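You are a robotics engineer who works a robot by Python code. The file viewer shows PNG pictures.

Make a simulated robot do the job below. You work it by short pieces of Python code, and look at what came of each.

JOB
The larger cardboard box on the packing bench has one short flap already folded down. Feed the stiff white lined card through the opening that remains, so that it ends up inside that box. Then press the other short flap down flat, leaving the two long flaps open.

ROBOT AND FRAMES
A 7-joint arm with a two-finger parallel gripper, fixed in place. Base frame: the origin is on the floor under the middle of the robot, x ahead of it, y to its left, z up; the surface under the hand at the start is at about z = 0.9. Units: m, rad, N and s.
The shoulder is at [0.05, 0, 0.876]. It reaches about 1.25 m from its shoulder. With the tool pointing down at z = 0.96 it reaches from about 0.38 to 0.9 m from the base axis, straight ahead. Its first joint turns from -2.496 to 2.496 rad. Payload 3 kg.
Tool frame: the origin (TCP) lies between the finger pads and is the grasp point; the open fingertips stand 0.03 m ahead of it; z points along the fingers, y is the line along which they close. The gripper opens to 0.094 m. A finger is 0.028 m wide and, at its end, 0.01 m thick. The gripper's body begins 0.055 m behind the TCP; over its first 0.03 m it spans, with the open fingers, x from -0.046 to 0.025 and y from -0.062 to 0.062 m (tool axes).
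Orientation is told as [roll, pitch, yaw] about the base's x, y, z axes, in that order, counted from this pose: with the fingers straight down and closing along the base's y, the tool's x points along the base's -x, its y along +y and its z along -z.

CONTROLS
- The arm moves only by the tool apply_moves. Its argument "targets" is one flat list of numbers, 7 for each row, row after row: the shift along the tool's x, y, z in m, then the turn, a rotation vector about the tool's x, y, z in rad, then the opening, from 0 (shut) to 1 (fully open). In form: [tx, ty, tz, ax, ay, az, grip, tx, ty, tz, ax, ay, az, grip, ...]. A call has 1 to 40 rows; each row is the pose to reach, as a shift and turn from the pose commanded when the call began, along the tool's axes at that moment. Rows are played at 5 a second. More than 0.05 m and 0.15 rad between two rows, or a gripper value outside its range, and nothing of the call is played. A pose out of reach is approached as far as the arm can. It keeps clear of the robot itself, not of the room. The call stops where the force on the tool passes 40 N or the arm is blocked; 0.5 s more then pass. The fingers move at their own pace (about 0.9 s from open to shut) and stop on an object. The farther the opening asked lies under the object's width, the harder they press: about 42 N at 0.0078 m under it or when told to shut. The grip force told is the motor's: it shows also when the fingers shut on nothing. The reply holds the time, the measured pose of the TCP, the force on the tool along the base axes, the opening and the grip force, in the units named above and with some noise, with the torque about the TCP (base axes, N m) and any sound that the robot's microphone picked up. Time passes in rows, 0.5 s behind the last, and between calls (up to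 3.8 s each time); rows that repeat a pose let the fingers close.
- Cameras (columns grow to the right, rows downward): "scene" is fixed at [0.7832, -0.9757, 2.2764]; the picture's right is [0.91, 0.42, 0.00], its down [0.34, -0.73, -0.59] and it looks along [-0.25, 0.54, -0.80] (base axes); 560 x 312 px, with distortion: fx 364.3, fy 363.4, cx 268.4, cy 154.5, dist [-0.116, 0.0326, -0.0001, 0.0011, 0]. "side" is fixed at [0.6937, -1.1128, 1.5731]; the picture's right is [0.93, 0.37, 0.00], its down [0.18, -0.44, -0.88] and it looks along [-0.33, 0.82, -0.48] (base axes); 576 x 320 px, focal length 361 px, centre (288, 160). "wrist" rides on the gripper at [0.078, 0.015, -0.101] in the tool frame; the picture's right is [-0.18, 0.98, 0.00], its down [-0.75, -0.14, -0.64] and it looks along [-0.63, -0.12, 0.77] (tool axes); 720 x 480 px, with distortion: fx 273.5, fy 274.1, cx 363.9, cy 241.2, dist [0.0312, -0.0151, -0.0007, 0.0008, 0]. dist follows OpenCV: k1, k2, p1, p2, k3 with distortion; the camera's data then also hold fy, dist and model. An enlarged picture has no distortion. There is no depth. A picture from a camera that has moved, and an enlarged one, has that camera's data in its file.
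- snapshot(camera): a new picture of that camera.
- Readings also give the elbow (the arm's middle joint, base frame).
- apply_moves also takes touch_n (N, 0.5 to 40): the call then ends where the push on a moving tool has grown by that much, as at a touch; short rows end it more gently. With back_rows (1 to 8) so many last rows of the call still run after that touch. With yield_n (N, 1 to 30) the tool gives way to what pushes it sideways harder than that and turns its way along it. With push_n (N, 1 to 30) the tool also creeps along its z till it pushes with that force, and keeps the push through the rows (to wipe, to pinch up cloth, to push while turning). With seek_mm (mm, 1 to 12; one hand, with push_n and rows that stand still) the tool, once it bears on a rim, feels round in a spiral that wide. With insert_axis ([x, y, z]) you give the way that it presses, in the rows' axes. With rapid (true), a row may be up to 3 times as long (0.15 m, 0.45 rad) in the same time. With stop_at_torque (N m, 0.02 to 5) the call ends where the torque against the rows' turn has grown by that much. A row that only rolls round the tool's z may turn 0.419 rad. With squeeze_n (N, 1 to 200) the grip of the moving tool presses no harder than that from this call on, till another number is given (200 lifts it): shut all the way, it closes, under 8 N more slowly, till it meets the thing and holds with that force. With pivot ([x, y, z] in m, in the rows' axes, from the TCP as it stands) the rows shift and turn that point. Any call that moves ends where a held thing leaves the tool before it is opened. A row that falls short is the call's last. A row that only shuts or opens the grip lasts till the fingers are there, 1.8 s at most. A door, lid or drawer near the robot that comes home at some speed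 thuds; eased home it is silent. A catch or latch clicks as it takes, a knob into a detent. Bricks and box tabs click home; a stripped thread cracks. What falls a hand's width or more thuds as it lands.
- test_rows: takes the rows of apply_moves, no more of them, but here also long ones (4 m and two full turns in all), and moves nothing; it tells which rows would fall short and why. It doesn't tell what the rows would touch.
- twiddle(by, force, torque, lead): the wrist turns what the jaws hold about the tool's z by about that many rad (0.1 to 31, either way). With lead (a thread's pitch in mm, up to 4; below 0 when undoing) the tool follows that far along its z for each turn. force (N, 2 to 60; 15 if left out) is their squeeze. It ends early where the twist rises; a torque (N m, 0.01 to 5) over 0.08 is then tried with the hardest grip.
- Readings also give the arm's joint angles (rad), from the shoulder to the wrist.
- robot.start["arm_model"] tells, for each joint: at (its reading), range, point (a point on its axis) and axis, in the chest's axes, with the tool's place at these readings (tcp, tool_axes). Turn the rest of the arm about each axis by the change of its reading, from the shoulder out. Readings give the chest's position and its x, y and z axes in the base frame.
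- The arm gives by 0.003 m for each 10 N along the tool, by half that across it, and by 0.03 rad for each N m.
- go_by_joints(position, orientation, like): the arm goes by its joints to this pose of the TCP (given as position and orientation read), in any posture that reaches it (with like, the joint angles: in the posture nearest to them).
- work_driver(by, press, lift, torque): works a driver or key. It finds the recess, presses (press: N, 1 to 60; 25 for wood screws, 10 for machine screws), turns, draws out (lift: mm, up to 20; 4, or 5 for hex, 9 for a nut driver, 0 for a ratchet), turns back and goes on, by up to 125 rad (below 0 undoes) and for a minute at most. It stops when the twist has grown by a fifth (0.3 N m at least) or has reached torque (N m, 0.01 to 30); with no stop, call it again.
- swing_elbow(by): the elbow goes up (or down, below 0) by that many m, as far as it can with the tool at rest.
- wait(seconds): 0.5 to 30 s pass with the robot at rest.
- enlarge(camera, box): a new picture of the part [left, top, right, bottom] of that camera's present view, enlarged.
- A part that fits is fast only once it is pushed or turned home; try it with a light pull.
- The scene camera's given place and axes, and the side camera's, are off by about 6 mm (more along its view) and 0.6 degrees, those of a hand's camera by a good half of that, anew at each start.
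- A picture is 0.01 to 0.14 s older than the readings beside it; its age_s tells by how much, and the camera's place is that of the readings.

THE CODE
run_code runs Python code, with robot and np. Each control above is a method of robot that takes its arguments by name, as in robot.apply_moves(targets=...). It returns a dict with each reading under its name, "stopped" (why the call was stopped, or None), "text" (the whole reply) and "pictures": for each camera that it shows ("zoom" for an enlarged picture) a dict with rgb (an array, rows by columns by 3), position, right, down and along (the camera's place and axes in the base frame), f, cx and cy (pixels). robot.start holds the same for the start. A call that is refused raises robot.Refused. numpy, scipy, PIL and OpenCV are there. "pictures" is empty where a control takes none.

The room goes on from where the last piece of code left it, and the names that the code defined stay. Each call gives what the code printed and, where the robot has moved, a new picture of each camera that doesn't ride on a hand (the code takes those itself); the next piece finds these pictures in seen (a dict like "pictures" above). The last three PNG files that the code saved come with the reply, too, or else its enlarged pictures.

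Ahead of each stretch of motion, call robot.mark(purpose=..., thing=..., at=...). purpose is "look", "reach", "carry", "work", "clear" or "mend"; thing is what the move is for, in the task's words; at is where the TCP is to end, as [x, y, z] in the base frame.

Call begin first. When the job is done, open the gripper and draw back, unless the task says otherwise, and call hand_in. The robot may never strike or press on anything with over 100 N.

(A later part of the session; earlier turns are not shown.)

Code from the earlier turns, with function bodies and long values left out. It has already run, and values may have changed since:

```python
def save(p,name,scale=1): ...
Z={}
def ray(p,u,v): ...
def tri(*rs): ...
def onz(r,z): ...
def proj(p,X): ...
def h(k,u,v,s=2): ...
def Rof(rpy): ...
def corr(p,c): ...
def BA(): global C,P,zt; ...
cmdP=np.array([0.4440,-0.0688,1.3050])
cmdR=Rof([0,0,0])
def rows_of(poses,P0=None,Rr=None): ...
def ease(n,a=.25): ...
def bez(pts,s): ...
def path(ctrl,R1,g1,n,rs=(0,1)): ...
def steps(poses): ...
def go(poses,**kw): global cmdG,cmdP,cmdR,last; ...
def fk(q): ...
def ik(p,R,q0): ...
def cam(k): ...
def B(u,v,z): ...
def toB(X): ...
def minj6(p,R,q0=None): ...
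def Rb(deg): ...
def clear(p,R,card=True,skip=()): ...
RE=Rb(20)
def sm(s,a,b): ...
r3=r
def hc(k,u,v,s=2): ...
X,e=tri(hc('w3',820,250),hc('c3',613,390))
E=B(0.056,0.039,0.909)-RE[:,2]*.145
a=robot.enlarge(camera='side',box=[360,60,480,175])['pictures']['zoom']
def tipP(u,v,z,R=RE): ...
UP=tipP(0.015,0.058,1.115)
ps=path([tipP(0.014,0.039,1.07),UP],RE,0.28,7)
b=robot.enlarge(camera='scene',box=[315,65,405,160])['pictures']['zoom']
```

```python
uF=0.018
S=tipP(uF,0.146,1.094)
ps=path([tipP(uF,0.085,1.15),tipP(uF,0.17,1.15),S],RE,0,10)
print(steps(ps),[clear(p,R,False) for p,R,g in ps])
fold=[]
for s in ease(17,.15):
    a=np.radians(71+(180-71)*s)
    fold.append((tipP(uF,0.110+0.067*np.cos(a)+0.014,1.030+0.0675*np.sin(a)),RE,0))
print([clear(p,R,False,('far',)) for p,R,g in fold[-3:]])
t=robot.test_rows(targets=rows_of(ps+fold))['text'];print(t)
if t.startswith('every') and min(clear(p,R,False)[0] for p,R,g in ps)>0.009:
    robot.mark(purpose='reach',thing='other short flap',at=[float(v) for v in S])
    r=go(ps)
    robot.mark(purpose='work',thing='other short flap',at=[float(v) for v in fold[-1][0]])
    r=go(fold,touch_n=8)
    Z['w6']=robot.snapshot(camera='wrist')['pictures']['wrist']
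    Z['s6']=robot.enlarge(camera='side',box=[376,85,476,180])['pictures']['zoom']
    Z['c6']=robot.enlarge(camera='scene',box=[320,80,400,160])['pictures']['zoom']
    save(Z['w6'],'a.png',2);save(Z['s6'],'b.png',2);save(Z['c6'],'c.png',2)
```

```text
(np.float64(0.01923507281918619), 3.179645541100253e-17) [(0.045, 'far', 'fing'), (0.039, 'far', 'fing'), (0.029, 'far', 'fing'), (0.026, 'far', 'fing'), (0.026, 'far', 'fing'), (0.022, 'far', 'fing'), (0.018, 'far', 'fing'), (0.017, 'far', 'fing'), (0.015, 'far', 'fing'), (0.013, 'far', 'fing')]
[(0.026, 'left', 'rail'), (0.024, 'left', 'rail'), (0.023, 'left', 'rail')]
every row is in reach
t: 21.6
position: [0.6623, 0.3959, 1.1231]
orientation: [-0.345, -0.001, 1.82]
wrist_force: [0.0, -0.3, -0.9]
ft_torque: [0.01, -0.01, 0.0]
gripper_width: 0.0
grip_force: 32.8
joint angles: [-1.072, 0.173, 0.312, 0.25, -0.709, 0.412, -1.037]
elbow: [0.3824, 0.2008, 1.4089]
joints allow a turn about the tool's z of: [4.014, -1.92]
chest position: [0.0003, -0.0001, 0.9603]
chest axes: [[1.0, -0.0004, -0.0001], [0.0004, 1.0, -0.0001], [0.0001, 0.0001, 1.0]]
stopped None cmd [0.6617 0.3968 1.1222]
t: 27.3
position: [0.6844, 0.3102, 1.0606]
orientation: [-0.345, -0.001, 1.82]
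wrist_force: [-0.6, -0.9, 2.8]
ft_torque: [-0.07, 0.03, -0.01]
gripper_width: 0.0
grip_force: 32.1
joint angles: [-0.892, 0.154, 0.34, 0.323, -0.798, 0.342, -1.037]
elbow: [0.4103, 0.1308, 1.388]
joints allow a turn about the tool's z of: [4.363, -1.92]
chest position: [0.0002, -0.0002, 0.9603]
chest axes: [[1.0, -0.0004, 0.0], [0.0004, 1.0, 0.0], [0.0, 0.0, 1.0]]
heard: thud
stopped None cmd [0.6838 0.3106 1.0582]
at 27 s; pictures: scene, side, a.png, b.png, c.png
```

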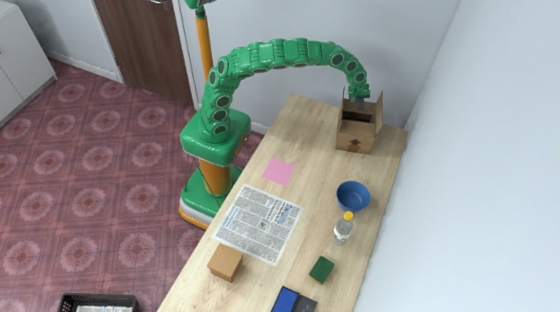

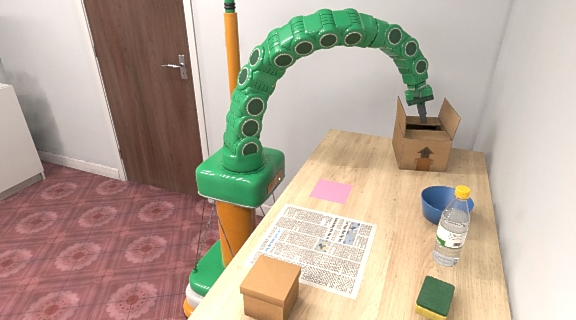

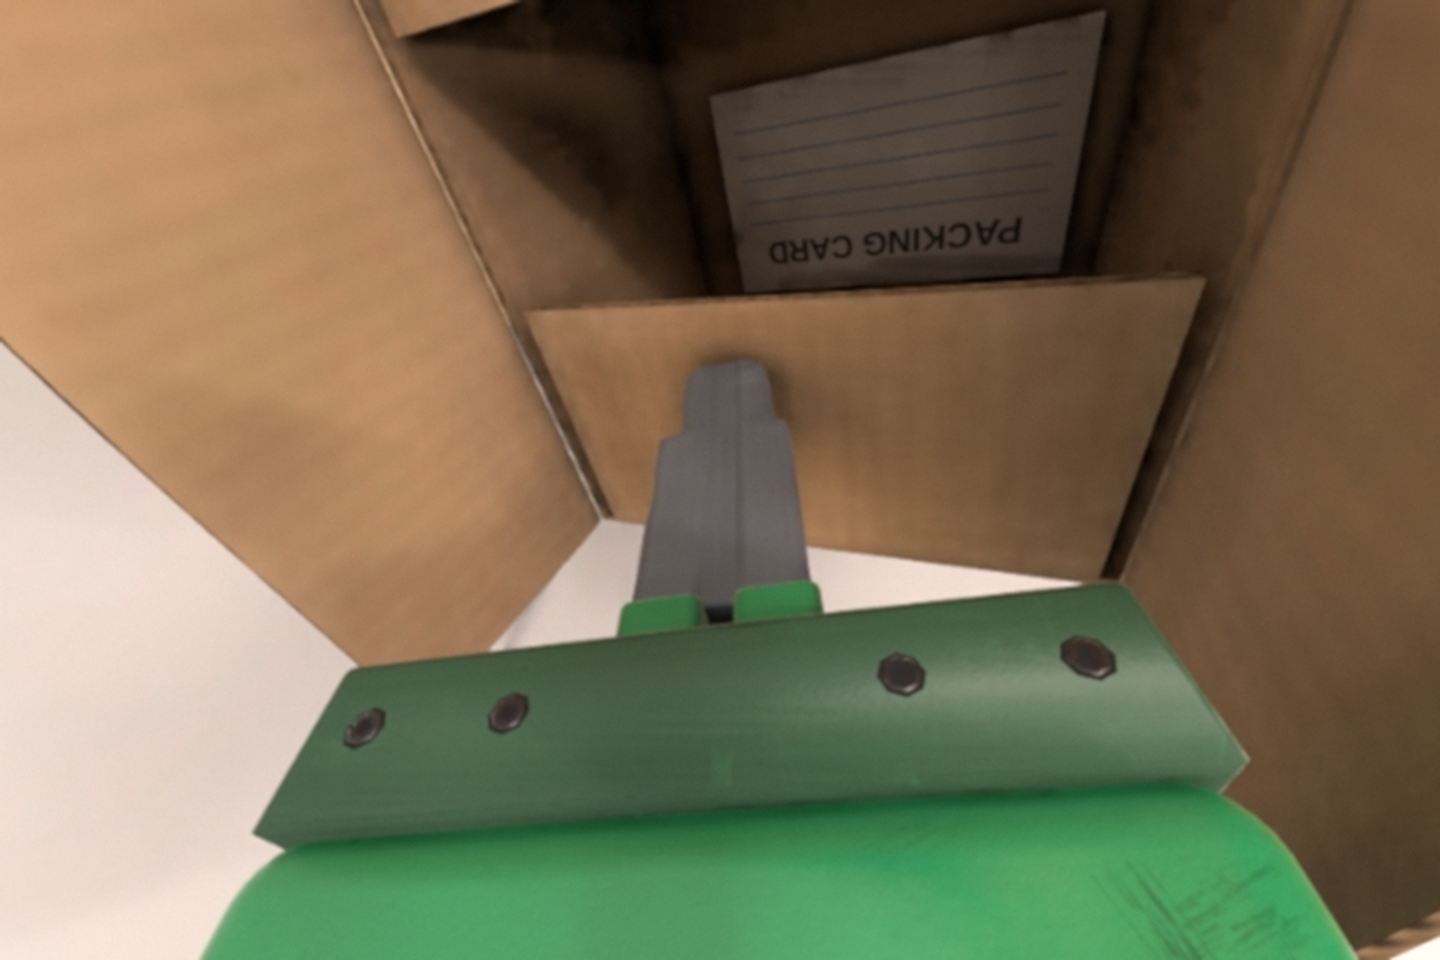

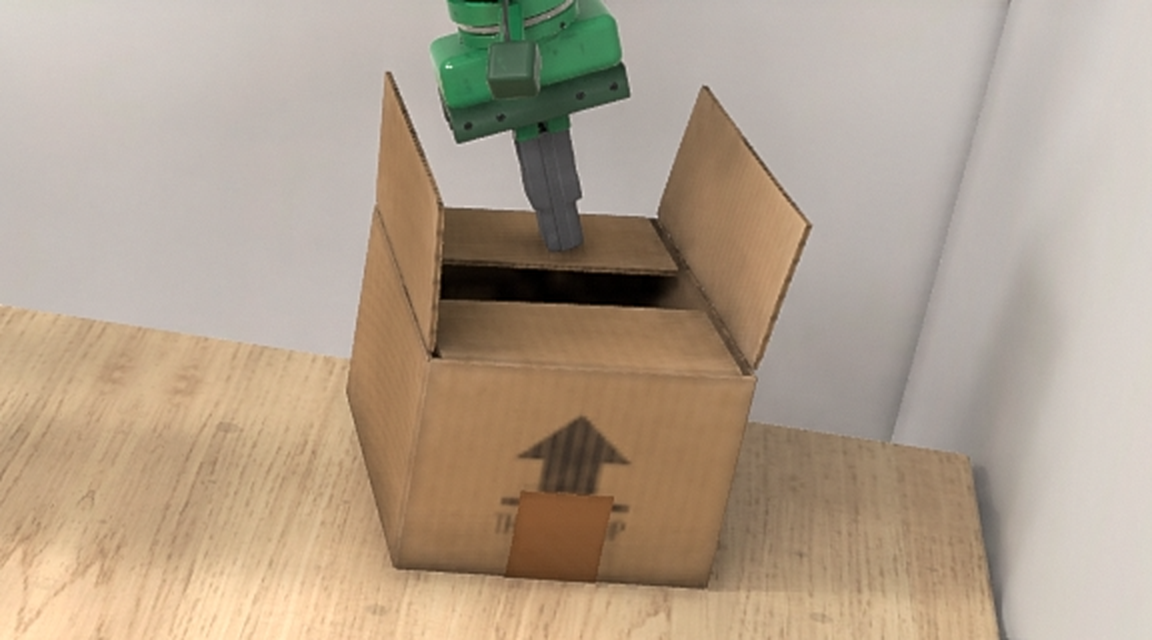

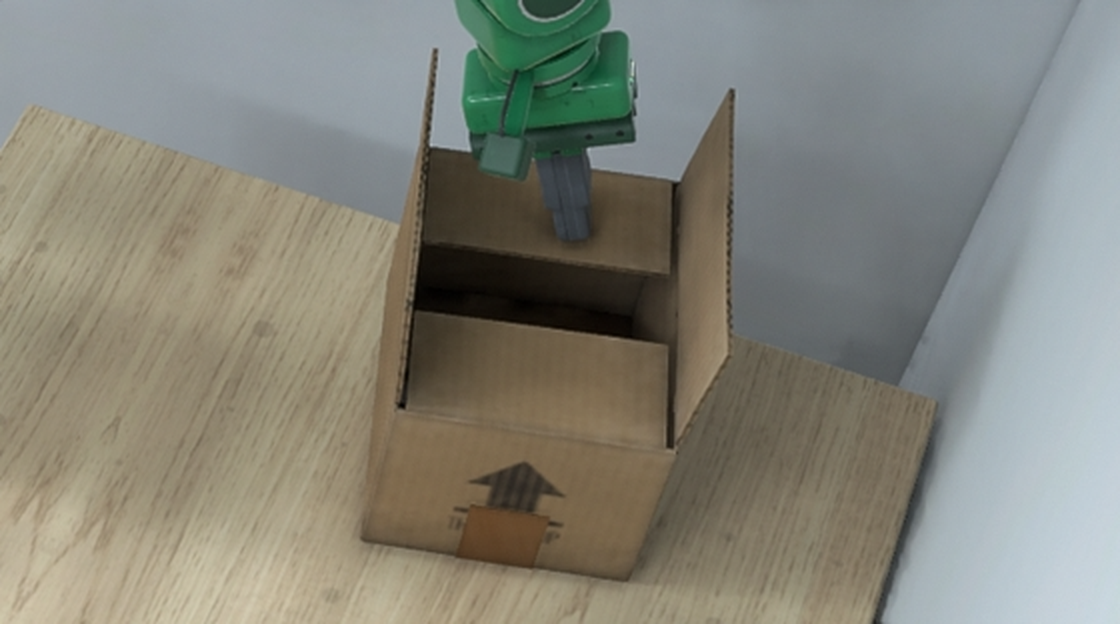

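```python
X,e=tri(hc('w6',526,316),hc('s6',678,270),hc('c6',669,273));print('new',toB(X),e)
X,e=tri(hc('w6',397,38),hc('s6',703,311),hc('c6',667,345));print('old',toB(X),e)
a=robot.enlarge(camera='side',box=[400,108,456,144])['pictures']['zoom'];save(a,'a.png',2);Z['s7']=a
```

```text
new [0.076  0.0306 1.0279] [0.001605074303839139, 0.0007825901787904651, 0.0008570903053698434]
old [ 0.0755 -0.03    1.0287] [0.0019473705839812996, 0.0008680723191326568, 0.0011467600497465204]
at 27 s; pictures: a.png
```

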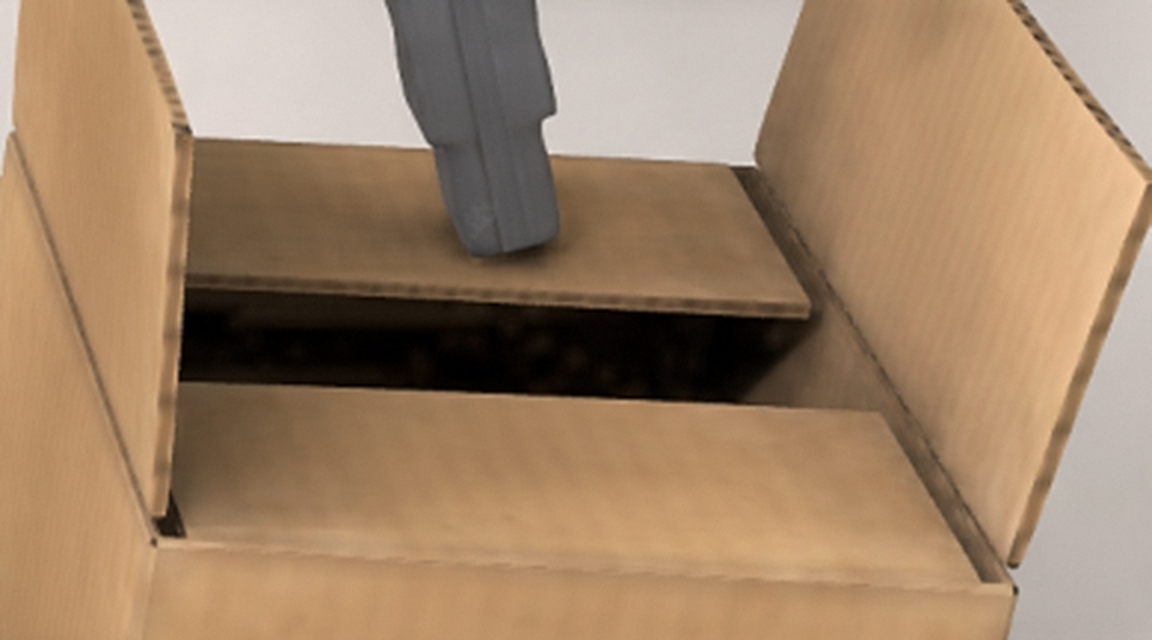

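```python
END=tipP(-0.02,0.05,1.20)
robot.mark(purpose='clear',thing='other short flap',at=[float(v) for v in END])
r=go(path([tipP(0.016,0.057,1.085)],RE,0,5))
Z['w8']=robot.snapshot(camera='wrist')['pictures']['wrist']
Z['s8']=robot.enlarge(camera='side',box=[400,108,456,144])['pictures']['zoom']
Z['c8']=robot.enlarge(camera='scene',box=[320,80,400,160])['pictures']['zoom']
save(Z['w8'],'a.png',1.5);save(Z['s8'],'b.png',2);save(Z['c8'],'c.png',2)
```

```text
t: 28.7
position: [0.6828, 0.3101, 1.1145]
orientation: [-0.343, 0.0, 1.819]
wrist_force: [0.0, -0.5, 0.0]
ft_torque: [-0.04, 0.01, 0.01]
gripper_width: 0.0
grip_force: 32.6
joint angles: [-0.96, 0.14, 0.351, 0.288, -0.794, 0.391, -1.087]
elbow: [0.3976, 0.1281, 1.4099]
joints allow a turn about the tool's z of: [4.363, -1.92]
chest position: [0.0003, -0.0001, 0.9603]
chest axes: [[1.0, -0.0004, -0.0001], [0.0004, 1.0, -0.0001], [0.0001, 0.0001, 1.0]]
stopped None cmd [0.6819 0.3101 1.1132]
at 29 s; pictures: scene, side, a.png, b.png, c.png
```

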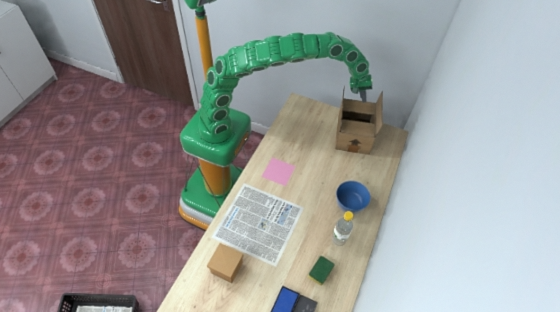

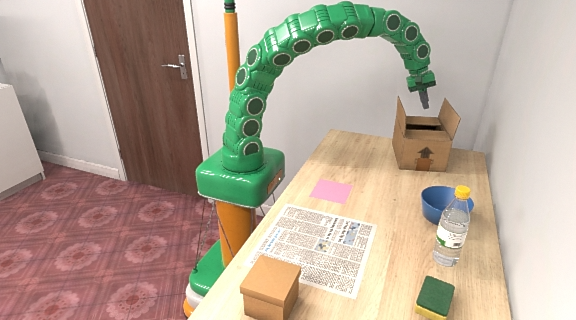

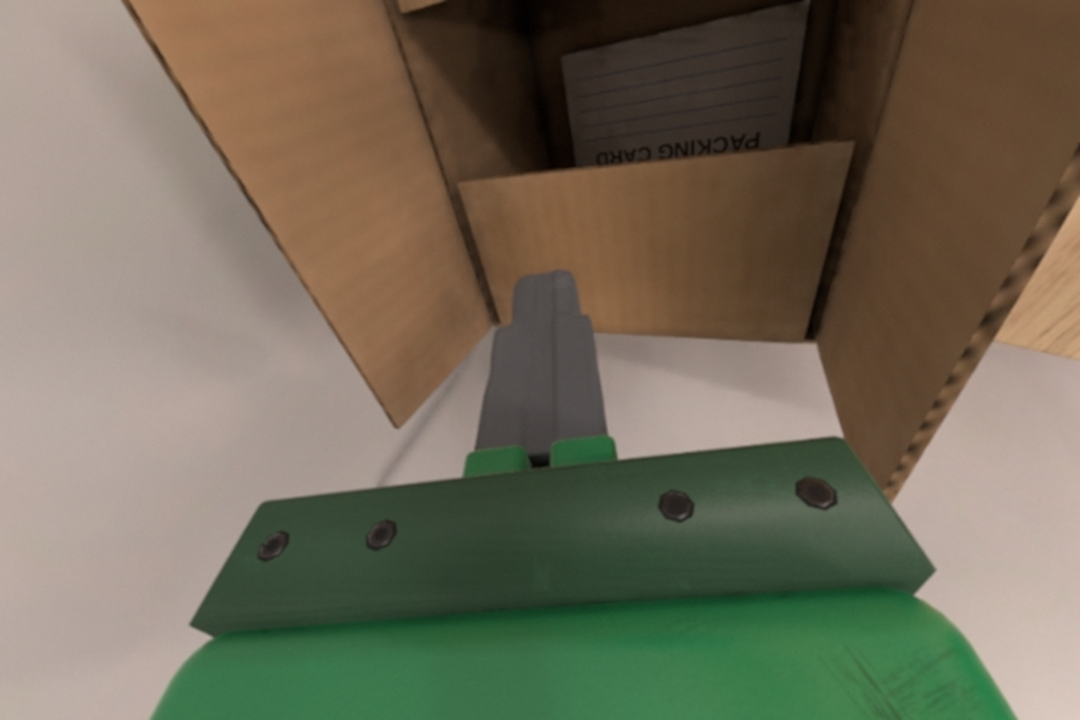

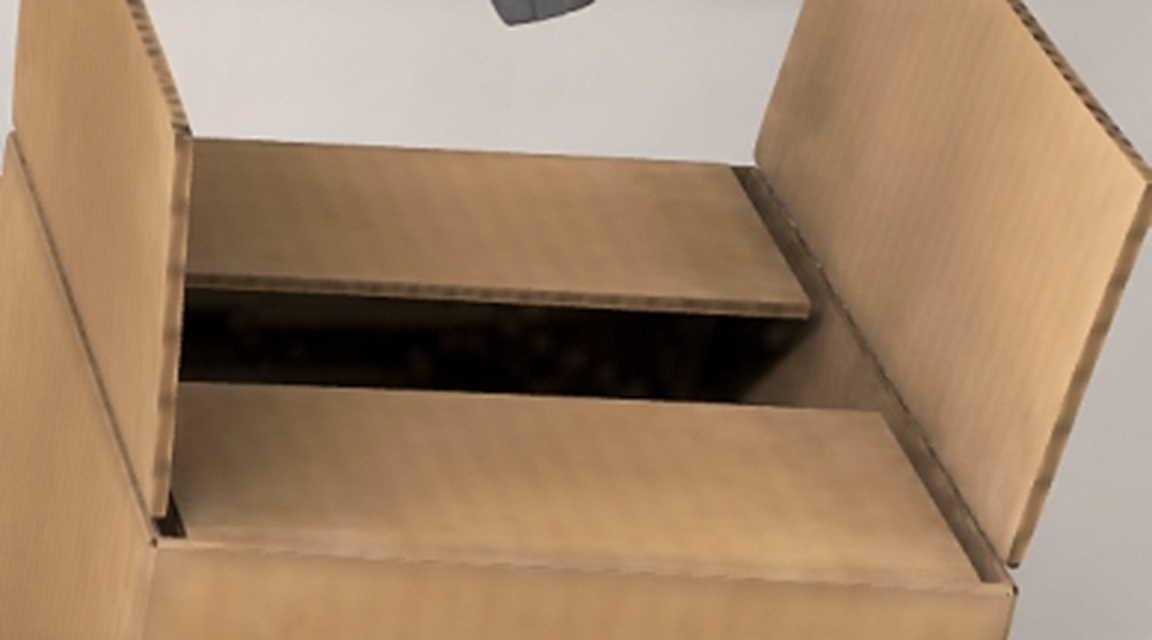

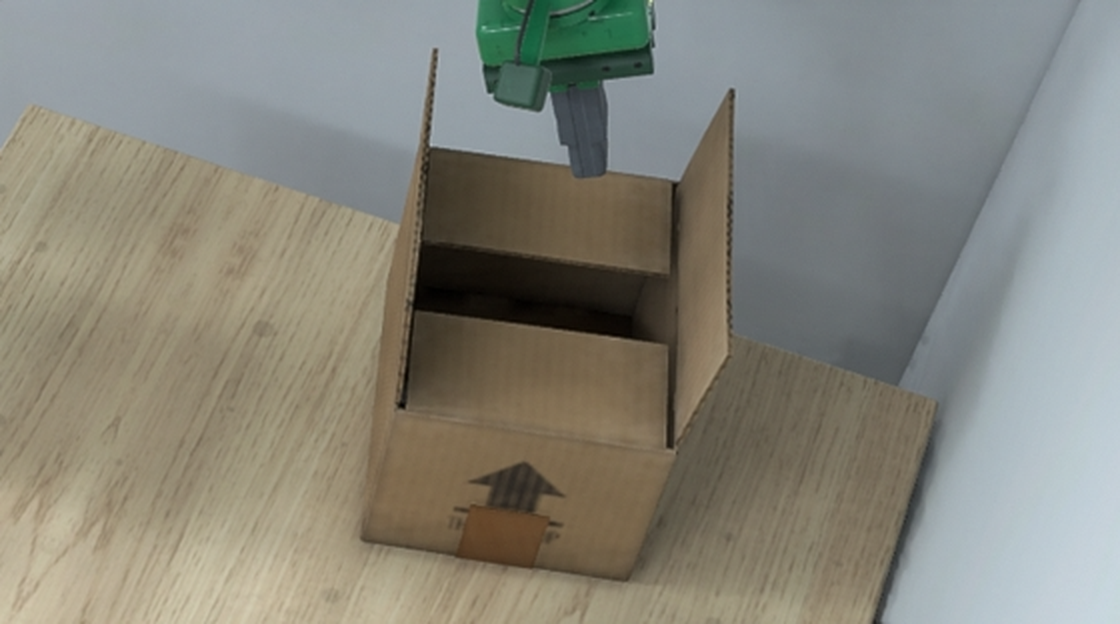

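```python
END=tipP(-0.06,0.045,1.22)
ps=path([tipP(0.01,0.057,1.17),END],RE,1.0,9,rs=(0.2,1))
t=robot.test_rows(targets=rows_of(ps))['text'];print(t,steps(ps),[clear(p,R,False,('far',)) for p,R,g in ps])
if t.startswith('every'):
    robot.mark(purpose='clear',thing='larger cardboard box',at=[float(v) for v in END])
    r=go(ps)
    a=robot.snapshot(camera='wrist')['pictures']['wrist']
    b=robot.enlarge(camera='side',box=[376,85,476,180])['pictures']['zoom']
    c=robot.enlarge(camera='scene',box=[195,232,255,288])['pictures']['zoom']
    save(a,'a.png',1.5);save(b,'b.png',2);save(c,'c.png',2)
```

```text
every row is in reach (np.float64(0.02373018527230182), 4.0647327087186443e-17) [(0.052, 'left', 'rail'), (0.062, 'right', 'fing'), (0.072, 'right', 'fing'), (0.079, 'left', 'fing'), (0.081, 'left', 'fing'), (0.086, 'left', 'fing'), (0.094, 'left', 'fing'), (0.101, 'left', 'fing'), (0.104, 'left', 'fing')]
t: 31.5
position: [0.6118, 0.2795, 1.2478]
orientation: [-0.35, -0.002, 1.821]
wrist_force: [-0.1, 0.1, 0.1]
ft_torque: [0.0, 0.01, -0.01]
gripper_width: 0.0938
grip_force: 0.1
joint angles: [-1.004, 0.068, 0.304, 0.276, -0.766, 0.482, -1.089]
elbow: [0.3264, 0.083, 1.4866]
joints allow a turn about the tool's z of: [4.363, -1.92]
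chest position: [0.0003, -0.0002, 0.9603]
chest axes: [[1.0, -0.0004, -0.0001], [0.0004, 1.0, -0.0001], [0.0001, 0.0001, 1.0]]
stopped None cmd [0.6113 0.2796 1.2482]
at 31 s; pictures: scene, side, a.png, b.png, c.png
```

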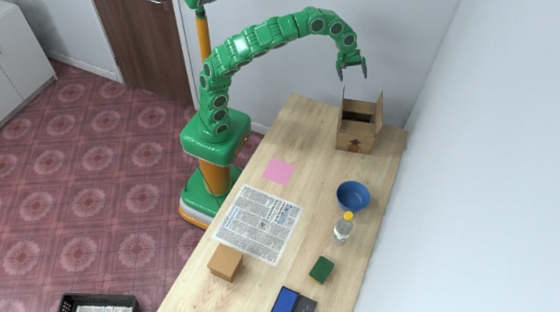

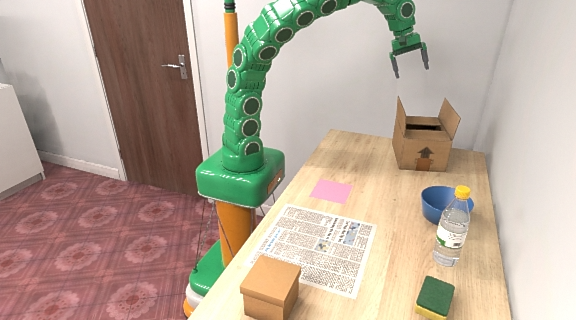

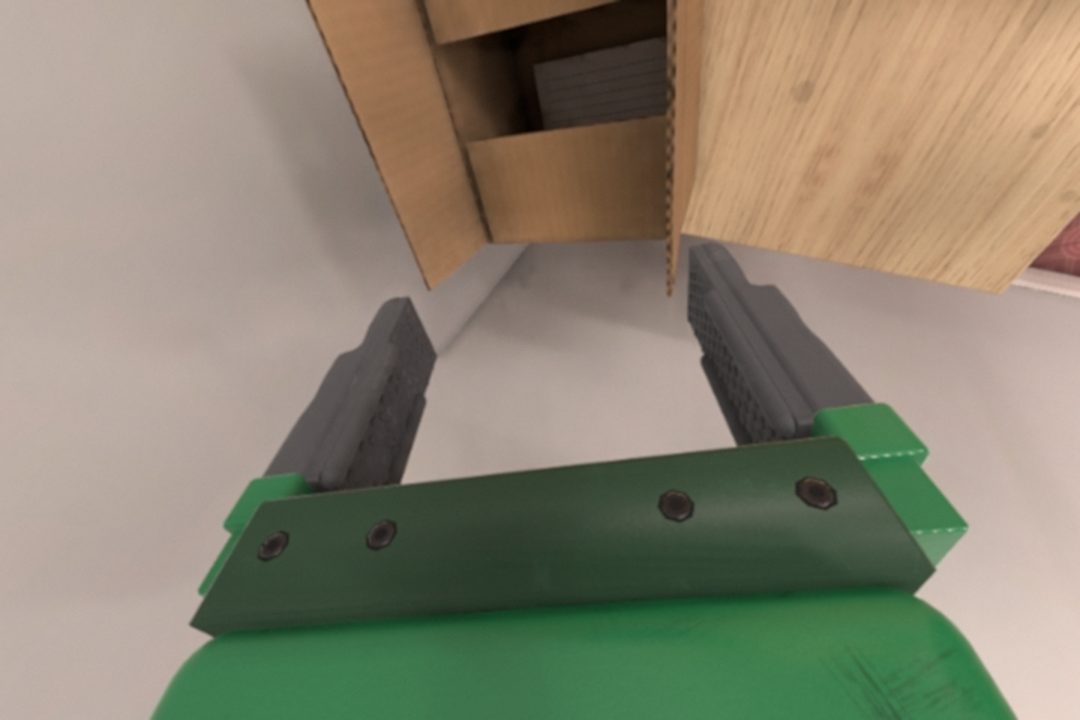

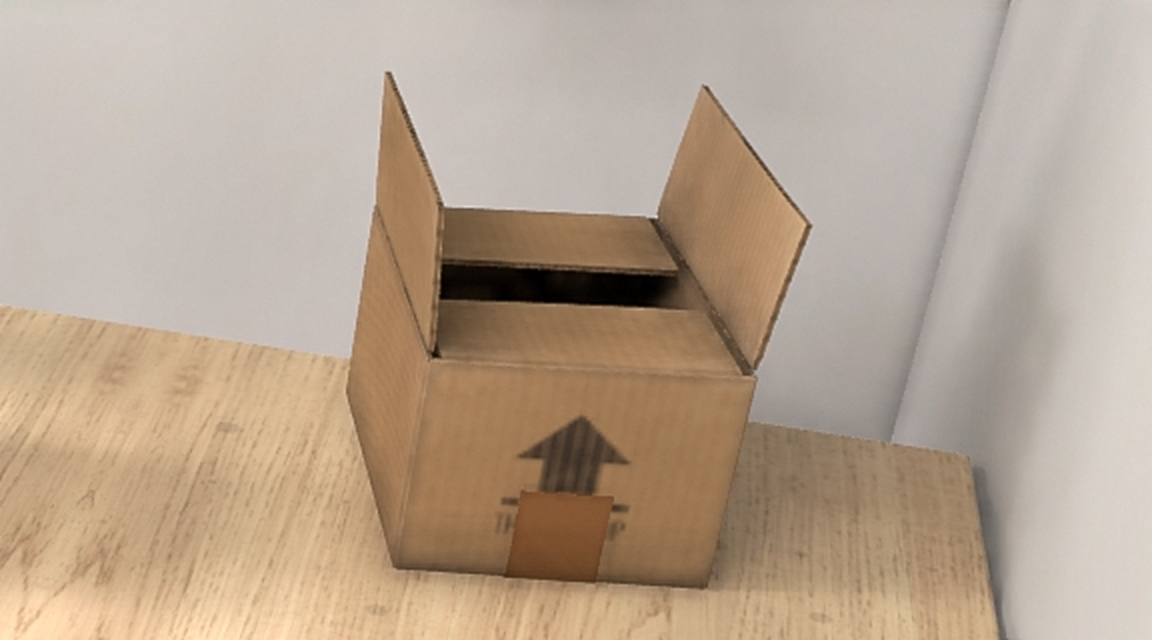

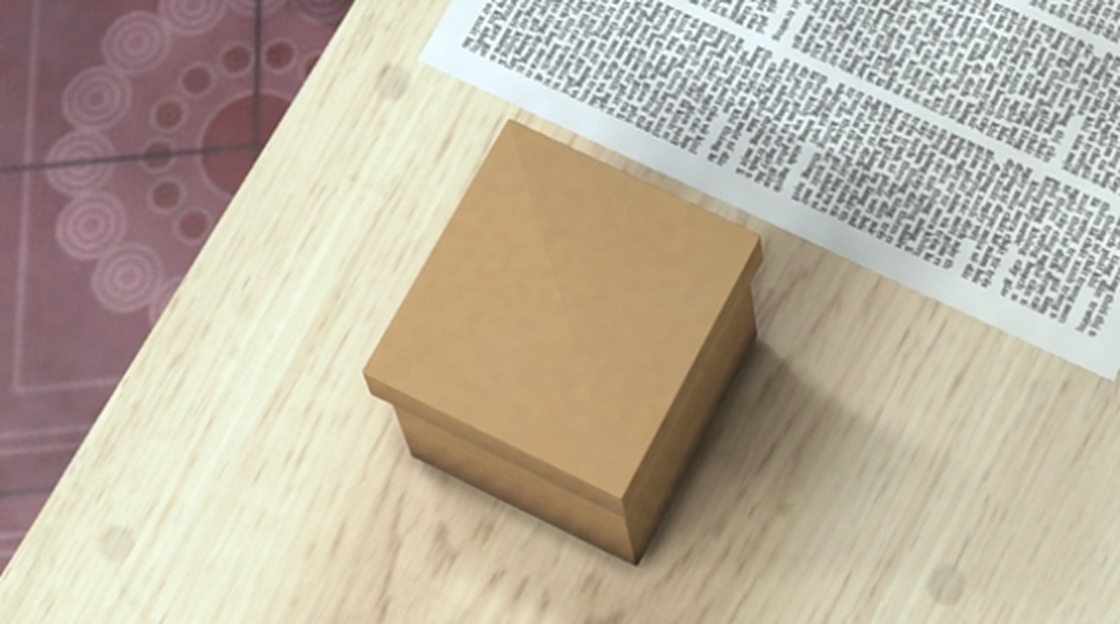

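Request:
hand_in()

```text
Handed in.
```

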